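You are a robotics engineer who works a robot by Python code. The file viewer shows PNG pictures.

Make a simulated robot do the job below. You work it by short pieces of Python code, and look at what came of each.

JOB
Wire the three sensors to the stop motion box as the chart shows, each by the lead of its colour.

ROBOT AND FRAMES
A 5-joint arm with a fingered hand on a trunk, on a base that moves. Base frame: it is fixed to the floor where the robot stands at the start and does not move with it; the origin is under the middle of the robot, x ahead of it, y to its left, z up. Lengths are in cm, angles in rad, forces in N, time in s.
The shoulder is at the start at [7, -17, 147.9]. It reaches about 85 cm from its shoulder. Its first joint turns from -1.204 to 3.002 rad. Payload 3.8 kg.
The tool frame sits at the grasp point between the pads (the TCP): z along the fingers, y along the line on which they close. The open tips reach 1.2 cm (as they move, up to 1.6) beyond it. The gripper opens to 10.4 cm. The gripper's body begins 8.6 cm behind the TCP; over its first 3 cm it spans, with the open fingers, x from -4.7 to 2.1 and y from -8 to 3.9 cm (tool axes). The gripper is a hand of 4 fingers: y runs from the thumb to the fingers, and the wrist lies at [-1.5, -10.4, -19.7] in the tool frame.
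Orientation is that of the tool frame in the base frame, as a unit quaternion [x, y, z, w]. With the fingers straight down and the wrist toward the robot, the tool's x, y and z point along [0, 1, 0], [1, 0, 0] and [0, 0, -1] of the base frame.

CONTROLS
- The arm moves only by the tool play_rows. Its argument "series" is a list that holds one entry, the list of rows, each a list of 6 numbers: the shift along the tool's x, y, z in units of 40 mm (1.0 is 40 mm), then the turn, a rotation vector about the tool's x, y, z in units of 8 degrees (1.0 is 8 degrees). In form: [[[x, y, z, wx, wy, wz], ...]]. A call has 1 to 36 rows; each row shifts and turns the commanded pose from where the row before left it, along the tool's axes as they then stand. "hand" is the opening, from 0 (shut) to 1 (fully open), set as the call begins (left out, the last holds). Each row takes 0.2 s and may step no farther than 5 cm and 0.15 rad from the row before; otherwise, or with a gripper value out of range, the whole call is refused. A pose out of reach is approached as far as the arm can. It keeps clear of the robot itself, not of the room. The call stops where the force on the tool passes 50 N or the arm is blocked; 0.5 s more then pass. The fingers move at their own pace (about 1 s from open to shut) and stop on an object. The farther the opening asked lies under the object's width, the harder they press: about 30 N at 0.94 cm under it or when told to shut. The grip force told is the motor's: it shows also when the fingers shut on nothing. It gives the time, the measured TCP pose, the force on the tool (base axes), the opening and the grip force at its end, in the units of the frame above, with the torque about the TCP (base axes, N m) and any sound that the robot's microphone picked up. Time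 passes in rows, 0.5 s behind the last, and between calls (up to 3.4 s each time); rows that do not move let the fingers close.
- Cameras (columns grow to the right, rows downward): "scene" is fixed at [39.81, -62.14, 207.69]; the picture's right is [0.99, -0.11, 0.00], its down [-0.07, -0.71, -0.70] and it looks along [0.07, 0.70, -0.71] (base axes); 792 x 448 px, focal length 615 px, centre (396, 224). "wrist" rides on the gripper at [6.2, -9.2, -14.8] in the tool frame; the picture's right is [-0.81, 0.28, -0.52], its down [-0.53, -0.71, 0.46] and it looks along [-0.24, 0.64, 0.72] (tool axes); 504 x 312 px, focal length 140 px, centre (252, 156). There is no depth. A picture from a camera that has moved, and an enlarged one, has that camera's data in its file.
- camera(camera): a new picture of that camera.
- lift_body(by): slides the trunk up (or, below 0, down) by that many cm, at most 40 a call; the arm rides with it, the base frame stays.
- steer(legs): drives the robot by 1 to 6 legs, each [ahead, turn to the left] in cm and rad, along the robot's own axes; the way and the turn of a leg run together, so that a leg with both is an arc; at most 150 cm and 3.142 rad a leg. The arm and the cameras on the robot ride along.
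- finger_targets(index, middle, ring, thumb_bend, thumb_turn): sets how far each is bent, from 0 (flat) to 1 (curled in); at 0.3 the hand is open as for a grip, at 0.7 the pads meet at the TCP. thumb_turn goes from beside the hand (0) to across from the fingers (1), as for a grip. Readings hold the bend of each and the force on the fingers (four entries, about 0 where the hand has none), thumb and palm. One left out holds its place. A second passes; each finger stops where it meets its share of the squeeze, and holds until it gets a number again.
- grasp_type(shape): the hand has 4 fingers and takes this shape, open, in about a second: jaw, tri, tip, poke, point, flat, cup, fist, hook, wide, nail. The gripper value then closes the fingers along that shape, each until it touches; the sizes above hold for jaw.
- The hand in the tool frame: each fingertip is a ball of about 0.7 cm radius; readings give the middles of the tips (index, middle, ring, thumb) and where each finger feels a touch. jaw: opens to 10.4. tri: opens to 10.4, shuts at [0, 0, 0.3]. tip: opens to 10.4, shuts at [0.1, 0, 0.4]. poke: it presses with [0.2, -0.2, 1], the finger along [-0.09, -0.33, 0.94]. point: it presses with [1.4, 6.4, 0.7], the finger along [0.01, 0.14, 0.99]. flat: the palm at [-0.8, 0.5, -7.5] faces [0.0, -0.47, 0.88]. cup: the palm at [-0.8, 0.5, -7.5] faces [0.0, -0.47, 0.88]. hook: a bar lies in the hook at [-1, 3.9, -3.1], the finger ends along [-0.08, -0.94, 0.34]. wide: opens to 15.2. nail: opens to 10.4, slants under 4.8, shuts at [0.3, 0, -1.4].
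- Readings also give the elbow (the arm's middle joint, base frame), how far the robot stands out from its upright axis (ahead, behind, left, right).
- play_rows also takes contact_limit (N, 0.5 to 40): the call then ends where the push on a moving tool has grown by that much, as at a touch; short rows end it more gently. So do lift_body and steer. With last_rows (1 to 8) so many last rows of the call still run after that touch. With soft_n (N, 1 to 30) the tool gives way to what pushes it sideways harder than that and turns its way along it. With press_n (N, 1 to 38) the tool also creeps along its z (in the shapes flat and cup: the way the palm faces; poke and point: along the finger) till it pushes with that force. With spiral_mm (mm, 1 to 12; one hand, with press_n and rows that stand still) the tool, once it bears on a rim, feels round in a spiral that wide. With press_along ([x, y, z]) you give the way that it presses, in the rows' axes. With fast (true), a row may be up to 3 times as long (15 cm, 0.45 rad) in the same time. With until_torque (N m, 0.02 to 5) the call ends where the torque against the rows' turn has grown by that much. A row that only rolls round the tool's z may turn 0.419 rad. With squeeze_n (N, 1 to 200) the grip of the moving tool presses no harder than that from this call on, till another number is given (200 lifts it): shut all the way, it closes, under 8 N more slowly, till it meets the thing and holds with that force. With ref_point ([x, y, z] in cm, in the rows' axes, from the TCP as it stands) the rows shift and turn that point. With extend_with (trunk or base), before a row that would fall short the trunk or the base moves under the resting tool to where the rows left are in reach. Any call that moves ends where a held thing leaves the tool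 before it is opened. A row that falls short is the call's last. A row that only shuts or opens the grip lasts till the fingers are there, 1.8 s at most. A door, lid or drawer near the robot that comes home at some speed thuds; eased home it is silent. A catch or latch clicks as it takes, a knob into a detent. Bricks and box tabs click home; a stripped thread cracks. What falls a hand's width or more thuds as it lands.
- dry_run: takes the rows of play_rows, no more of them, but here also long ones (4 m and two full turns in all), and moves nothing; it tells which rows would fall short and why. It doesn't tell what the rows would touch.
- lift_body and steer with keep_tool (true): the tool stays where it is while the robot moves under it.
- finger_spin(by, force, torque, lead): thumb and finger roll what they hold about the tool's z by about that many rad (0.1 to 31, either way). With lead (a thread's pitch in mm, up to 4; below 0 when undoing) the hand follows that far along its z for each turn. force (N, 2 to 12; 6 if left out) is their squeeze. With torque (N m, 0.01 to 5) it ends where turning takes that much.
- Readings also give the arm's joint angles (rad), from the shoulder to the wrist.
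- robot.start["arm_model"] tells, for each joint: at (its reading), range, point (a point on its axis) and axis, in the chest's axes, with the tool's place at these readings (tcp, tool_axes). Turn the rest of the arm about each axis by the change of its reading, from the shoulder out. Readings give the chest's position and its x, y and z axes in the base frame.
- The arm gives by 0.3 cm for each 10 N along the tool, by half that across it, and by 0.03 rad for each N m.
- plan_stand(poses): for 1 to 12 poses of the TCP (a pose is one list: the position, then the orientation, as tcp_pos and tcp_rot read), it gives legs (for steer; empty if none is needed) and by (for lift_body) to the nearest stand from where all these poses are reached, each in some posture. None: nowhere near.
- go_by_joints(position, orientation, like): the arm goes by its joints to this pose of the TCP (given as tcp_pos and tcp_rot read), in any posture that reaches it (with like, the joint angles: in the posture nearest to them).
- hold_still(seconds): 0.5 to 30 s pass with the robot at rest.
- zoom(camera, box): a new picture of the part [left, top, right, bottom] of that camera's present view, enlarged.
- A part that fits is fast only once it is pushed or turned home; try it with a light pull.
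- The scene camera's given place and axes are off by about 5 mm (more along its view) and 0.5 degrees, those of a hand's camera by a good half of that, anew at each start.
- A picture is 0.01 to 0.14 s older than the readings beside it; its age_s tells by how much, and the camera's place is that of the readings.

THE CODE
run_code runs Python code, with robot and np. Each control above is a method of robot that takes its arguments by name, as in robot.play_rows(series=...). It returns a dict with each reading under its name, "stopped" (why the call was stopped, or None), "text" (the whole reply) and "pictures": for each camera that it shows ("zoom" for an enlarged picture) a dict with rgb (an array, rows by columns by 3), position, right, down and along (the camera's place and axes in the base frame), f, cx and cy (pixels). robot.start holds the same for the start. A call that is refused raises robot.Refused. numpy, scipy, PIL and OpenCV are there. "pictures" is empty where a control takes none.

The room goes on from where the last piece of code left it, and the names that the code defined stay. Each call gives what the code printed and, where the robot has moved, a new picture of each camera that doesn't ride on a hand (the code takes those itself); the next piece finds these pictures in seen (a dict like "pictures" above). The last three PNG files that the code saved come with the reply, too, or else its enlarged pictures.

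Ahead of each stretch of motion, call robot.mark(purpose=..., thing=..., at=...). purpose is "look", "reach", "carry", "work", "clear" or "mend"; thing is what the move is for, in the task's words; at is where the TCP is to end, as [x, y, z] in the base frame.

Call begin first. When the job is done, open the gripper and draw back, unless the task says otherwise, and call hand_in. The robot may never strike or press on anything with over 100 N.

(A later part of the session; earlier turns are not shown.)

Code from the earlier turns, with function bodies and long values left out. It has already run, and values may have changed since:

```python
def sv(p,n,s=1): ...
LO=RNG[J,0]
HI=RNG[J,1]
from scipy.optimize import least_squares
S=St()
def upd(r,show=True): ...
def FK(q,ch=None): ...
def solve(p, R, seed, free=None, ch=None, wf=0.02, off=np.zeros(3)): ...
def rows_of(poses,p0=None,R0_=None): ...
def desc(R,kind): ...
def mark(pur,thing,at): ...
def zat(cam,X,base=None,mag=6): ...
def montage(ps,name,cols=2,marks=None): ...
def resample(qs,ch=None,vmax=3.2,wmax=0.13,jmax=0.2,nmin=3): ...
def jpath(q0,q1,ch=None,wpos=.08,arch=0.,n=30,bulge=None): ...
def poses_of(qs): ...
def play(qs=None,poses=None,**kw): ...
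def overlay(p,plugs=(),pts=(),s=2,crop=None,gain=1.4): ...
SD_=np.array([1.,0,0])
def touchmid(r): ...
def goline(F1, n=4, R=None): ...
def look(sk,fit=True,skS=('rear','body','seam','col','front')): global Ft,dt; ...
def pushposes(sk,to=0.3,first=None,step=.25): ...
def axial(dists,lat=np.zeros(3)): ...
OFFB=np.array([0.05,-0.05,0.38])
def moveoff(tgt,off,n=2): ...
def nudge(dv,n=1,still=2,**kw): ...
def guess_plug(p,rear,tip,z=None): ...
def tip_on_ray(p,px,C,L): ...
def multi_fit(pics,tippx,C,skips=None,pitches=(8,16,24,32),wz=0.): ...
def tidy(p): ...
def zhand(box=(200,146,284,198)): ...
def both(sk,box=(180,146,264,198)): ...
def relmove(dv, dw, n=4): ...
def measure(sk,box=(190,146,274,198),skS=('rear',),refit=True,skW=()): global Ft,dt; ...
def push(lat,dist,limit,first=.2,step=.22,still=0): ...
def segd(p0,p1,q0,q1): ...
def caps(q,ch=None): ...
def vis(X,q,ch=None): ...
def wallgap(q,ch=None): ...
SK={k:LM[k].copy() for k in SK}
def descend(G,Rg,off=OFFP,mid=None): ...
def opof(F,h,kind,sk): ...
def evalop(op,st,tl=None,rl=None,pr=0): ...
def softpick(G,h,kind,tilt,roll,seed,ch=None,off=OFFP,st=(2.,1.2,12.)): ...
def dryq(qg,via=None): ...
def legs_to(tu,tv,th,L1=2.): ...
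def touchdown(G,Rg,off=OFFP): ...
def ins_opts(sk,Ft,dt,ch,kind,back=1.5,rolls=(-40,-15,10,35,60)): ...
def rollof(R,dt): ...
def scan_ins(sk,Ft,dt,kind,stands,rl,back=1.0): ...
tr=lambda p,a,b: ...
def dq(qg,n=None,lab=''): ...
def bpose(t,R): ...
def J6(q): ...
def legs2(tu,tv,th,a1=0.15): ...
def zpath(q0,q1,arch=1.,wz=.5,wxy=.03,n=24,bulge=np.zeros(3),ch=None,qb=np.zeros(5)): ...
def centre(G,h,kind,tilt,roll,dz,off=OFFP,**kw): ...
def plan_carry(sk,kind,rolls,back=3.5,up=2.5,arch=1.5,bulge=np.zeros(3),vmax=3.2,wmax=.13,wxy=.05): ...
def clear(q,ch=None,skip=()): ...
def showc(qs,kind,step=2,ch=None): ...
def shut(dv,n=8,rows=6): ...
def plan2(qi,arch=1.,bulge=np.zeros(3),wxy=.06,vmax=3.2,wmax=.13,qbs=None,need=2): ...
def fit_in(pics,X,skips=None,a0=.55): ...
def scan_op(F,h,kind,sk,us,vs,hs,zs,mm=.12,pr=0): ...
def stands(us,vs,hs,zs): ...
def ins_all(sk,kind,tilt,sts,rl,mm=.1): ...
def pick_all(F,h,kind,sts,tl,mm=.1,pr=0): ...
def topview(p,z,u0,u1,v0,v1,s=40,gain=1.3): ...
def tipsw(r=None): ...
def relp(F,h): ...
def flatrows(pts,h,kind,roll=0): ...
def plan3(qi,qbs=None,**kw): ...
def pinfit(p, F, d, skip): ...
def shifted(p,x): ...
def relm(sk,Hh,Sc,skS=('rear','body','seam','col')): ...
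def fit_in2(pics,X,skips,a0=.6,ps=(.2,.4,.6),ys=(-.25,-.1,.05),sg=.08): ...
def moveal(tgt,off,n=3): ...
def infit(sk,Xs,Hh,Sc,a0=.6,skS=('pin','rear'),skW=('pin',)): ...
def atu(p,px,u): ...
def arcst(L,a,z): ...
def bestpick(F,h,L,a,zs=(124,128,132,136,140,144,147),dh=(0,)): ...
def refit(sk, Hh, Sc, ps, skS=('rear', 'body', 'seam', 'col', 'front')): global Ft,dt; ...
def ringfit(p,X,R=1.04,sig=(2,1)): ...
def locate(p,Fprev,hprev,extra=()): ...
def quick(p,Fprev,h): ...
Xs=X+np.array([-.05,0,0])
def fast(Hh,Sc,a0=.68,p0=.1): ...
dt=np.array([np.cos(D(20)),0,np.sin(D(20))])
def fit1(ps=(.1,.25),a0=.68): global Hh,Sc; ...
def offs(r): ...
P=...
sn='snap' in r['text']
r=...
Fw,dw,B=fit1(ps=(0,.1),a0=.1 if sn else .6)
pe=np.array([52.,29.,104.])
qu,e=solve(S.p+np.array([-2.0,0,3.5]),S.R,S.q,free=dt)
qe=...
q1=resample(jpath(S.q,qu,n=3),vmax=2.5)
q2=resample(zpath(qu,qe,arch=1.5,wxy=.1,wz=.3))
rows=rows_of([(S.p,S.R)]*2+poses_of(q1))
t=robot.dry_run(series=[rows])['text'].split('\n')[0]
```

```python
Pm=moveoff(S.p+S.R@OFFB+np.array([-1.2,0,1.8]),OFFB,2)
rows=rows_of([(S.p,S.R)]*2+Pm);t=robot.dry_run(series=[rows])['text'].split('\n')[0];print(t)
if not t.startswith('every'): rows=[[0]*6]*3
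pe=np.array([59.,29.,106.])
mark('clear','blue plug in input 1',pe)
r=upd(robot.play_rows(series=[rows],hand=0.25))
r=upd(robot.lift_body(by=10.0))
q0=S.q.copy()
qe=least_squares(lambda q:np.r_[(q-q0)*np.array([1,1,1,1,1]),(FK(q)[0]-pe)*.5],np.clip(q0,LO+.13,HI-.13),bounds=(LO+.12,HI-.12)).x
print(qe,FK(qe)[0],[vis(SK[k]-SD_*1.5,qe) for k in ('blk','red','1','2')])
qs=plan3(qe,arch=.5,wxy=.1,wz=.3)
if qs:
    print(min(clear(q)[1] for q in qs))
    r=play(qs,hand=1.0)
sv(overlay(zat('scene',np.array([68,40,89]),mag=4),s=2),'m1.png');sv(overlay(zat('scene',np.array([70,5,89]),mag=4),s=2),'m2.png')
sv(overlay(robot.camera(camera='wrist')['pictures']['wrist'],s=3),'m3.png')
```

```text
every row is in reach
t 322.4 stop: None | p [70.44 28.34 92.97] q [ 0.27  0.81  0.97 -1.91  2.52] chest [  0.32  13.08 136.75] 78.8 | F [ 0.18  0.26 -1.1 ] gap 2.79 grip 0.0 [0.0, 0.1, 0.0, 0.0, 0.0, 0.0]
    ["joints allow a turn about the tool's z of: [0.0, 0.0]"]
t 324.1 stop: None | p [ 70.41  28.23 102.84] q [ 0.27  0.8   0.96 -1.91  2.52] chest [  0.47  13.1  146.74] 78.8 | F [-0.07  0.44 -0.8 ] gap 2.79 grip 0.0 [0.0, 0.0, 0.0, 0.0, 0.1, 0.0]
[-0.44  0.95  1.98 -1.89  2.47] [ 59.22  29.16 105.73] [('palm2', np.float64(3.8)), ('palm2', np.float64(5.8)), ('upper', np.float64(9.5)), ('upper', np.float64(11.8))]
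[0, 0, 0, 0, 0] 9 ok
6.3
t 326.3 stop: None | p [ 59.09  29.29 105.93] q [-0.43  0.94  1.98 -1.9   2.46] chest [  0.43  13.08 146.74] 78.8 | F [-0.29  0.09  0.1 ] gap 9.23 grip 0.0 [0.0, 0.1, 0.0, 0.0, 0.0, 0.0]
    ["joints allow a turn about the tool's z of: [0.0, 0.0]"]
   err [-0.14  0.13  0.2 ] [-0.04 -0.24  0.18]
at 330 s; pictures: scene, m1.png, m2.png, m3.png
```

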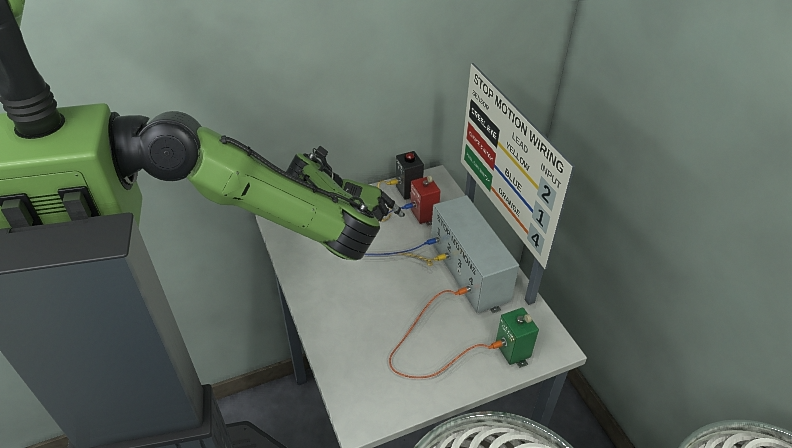

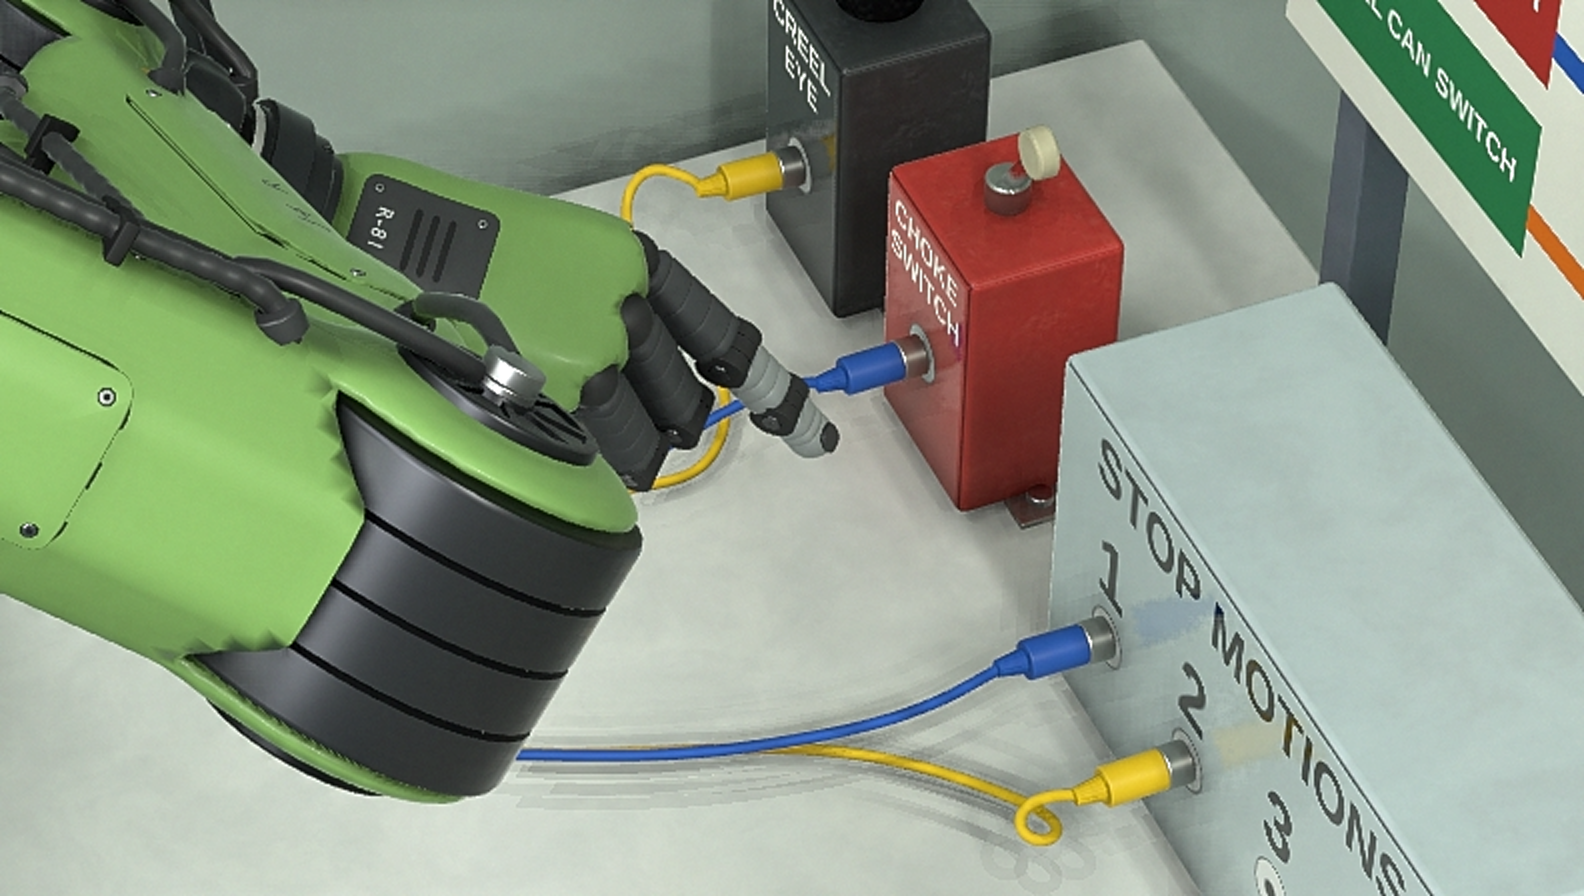

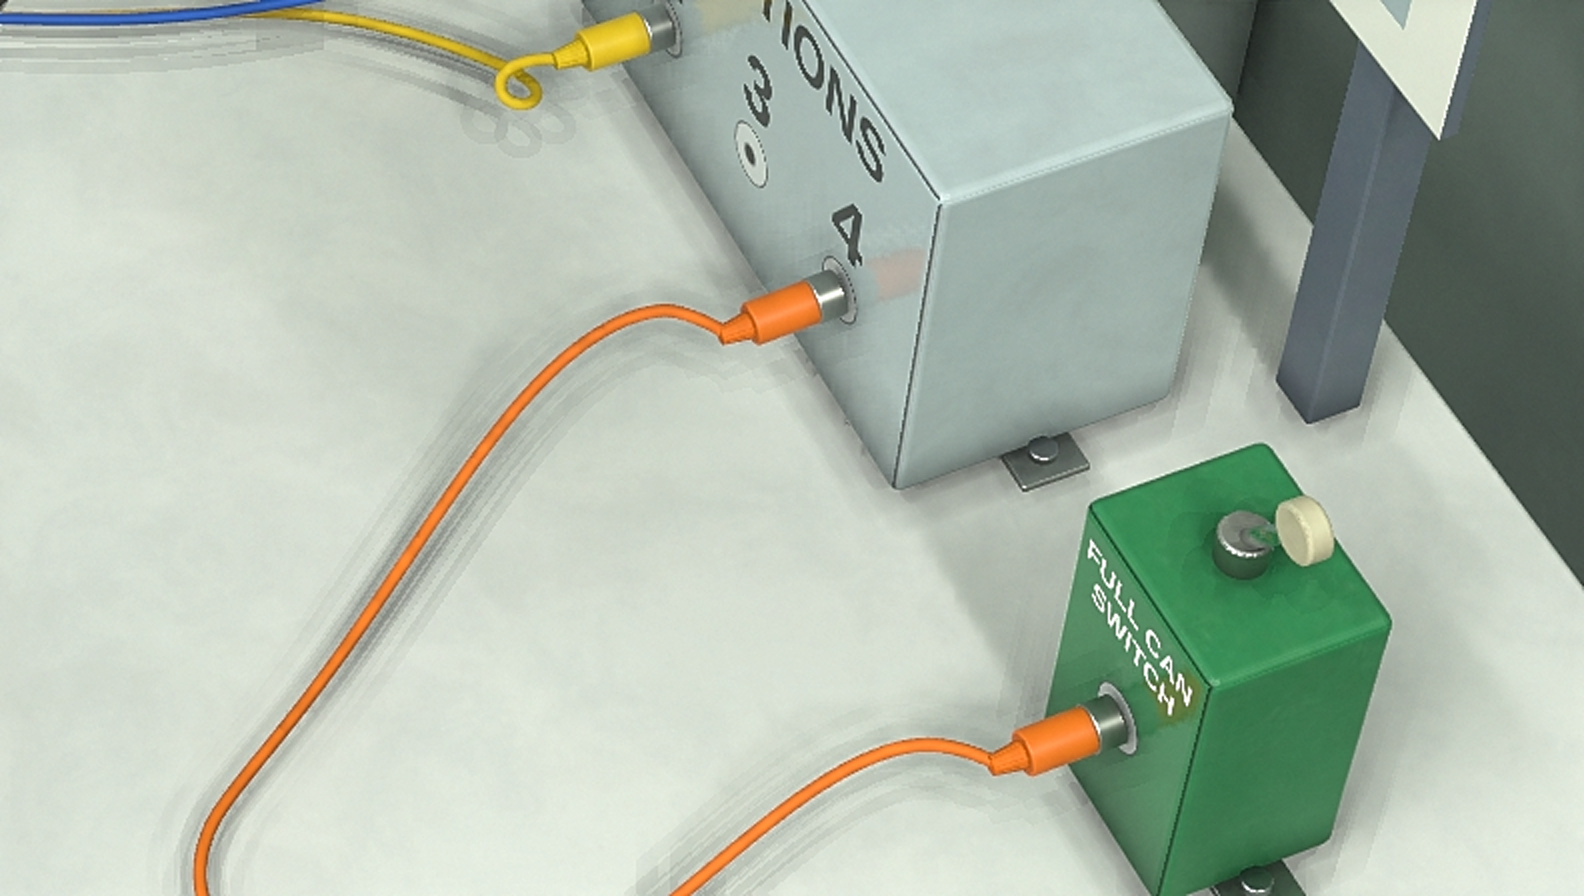

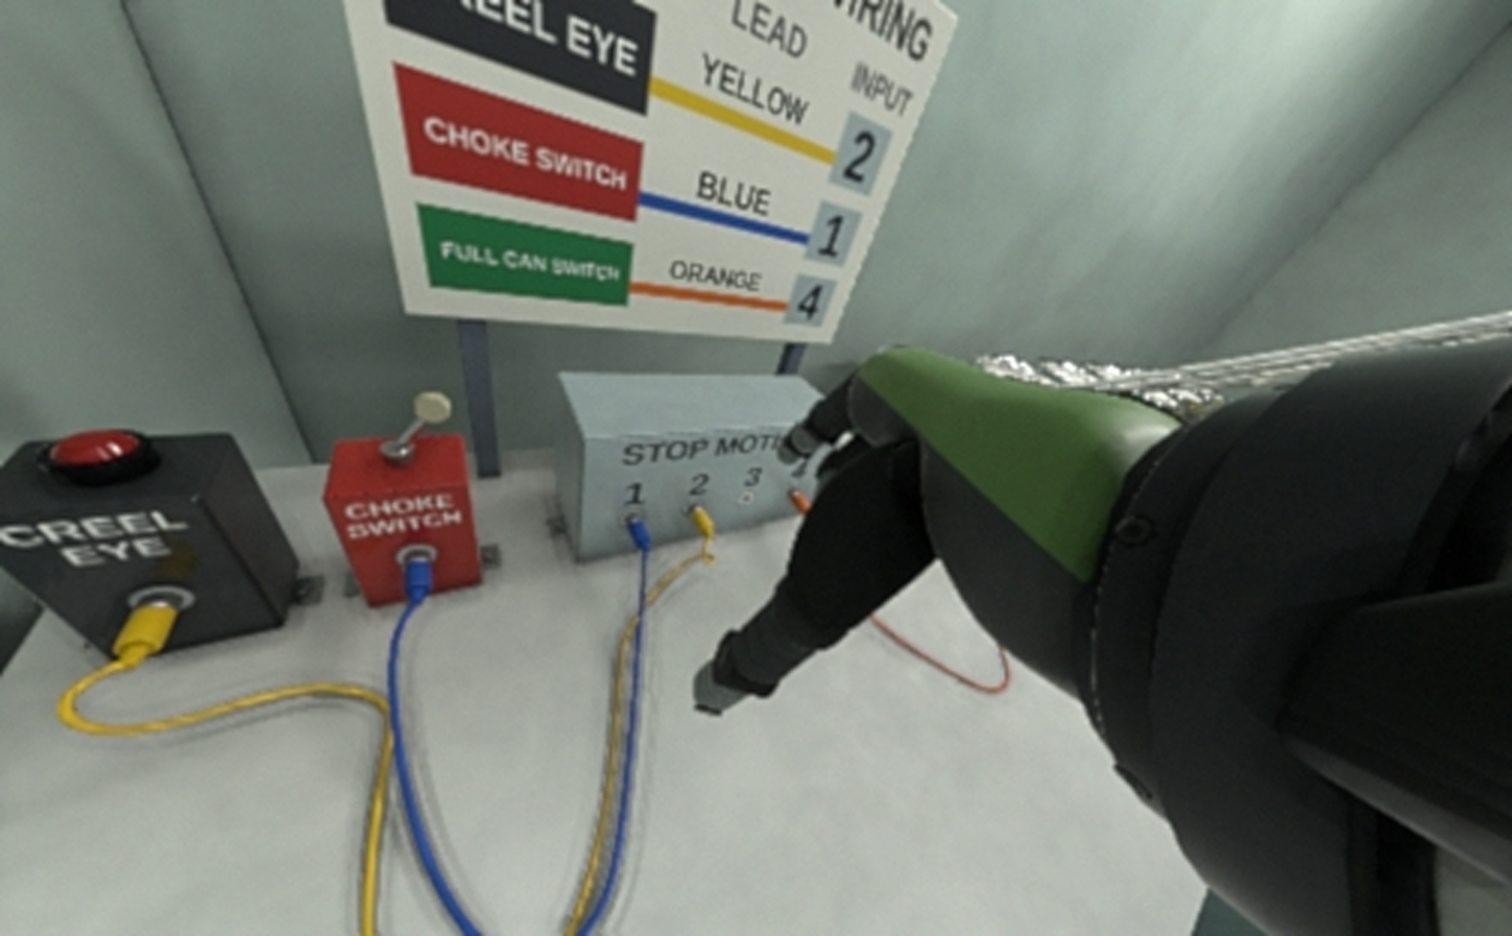

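```python
ims=[]
for k in ('blk','red','1','2','4','grn'):
    p=zat('scene',SK[k]-SD_*1.5);ims.append(overlay(p,s=3,crop=(SK[k]-SD_*1.3,440,320),gain=1.3))
montage(ims,'m1.png',3)
```

```text
at 335 s; pictures: m1.png
```

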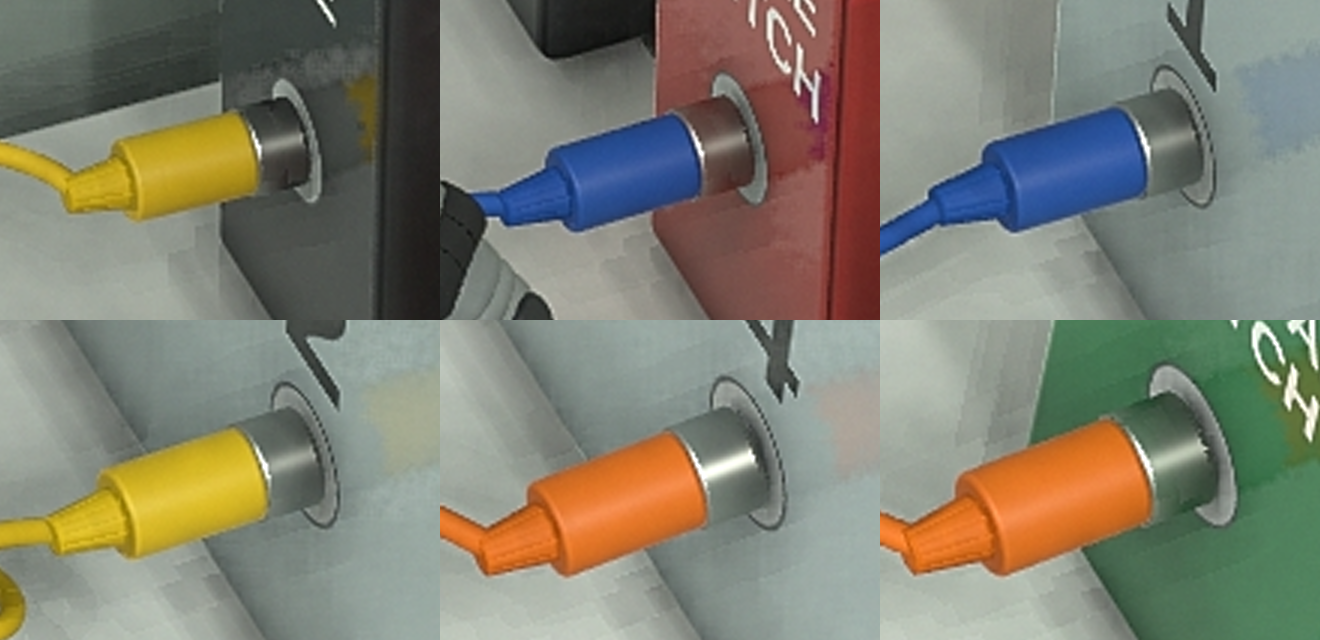

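Request:
hand_in()

```text
Handed in.
```

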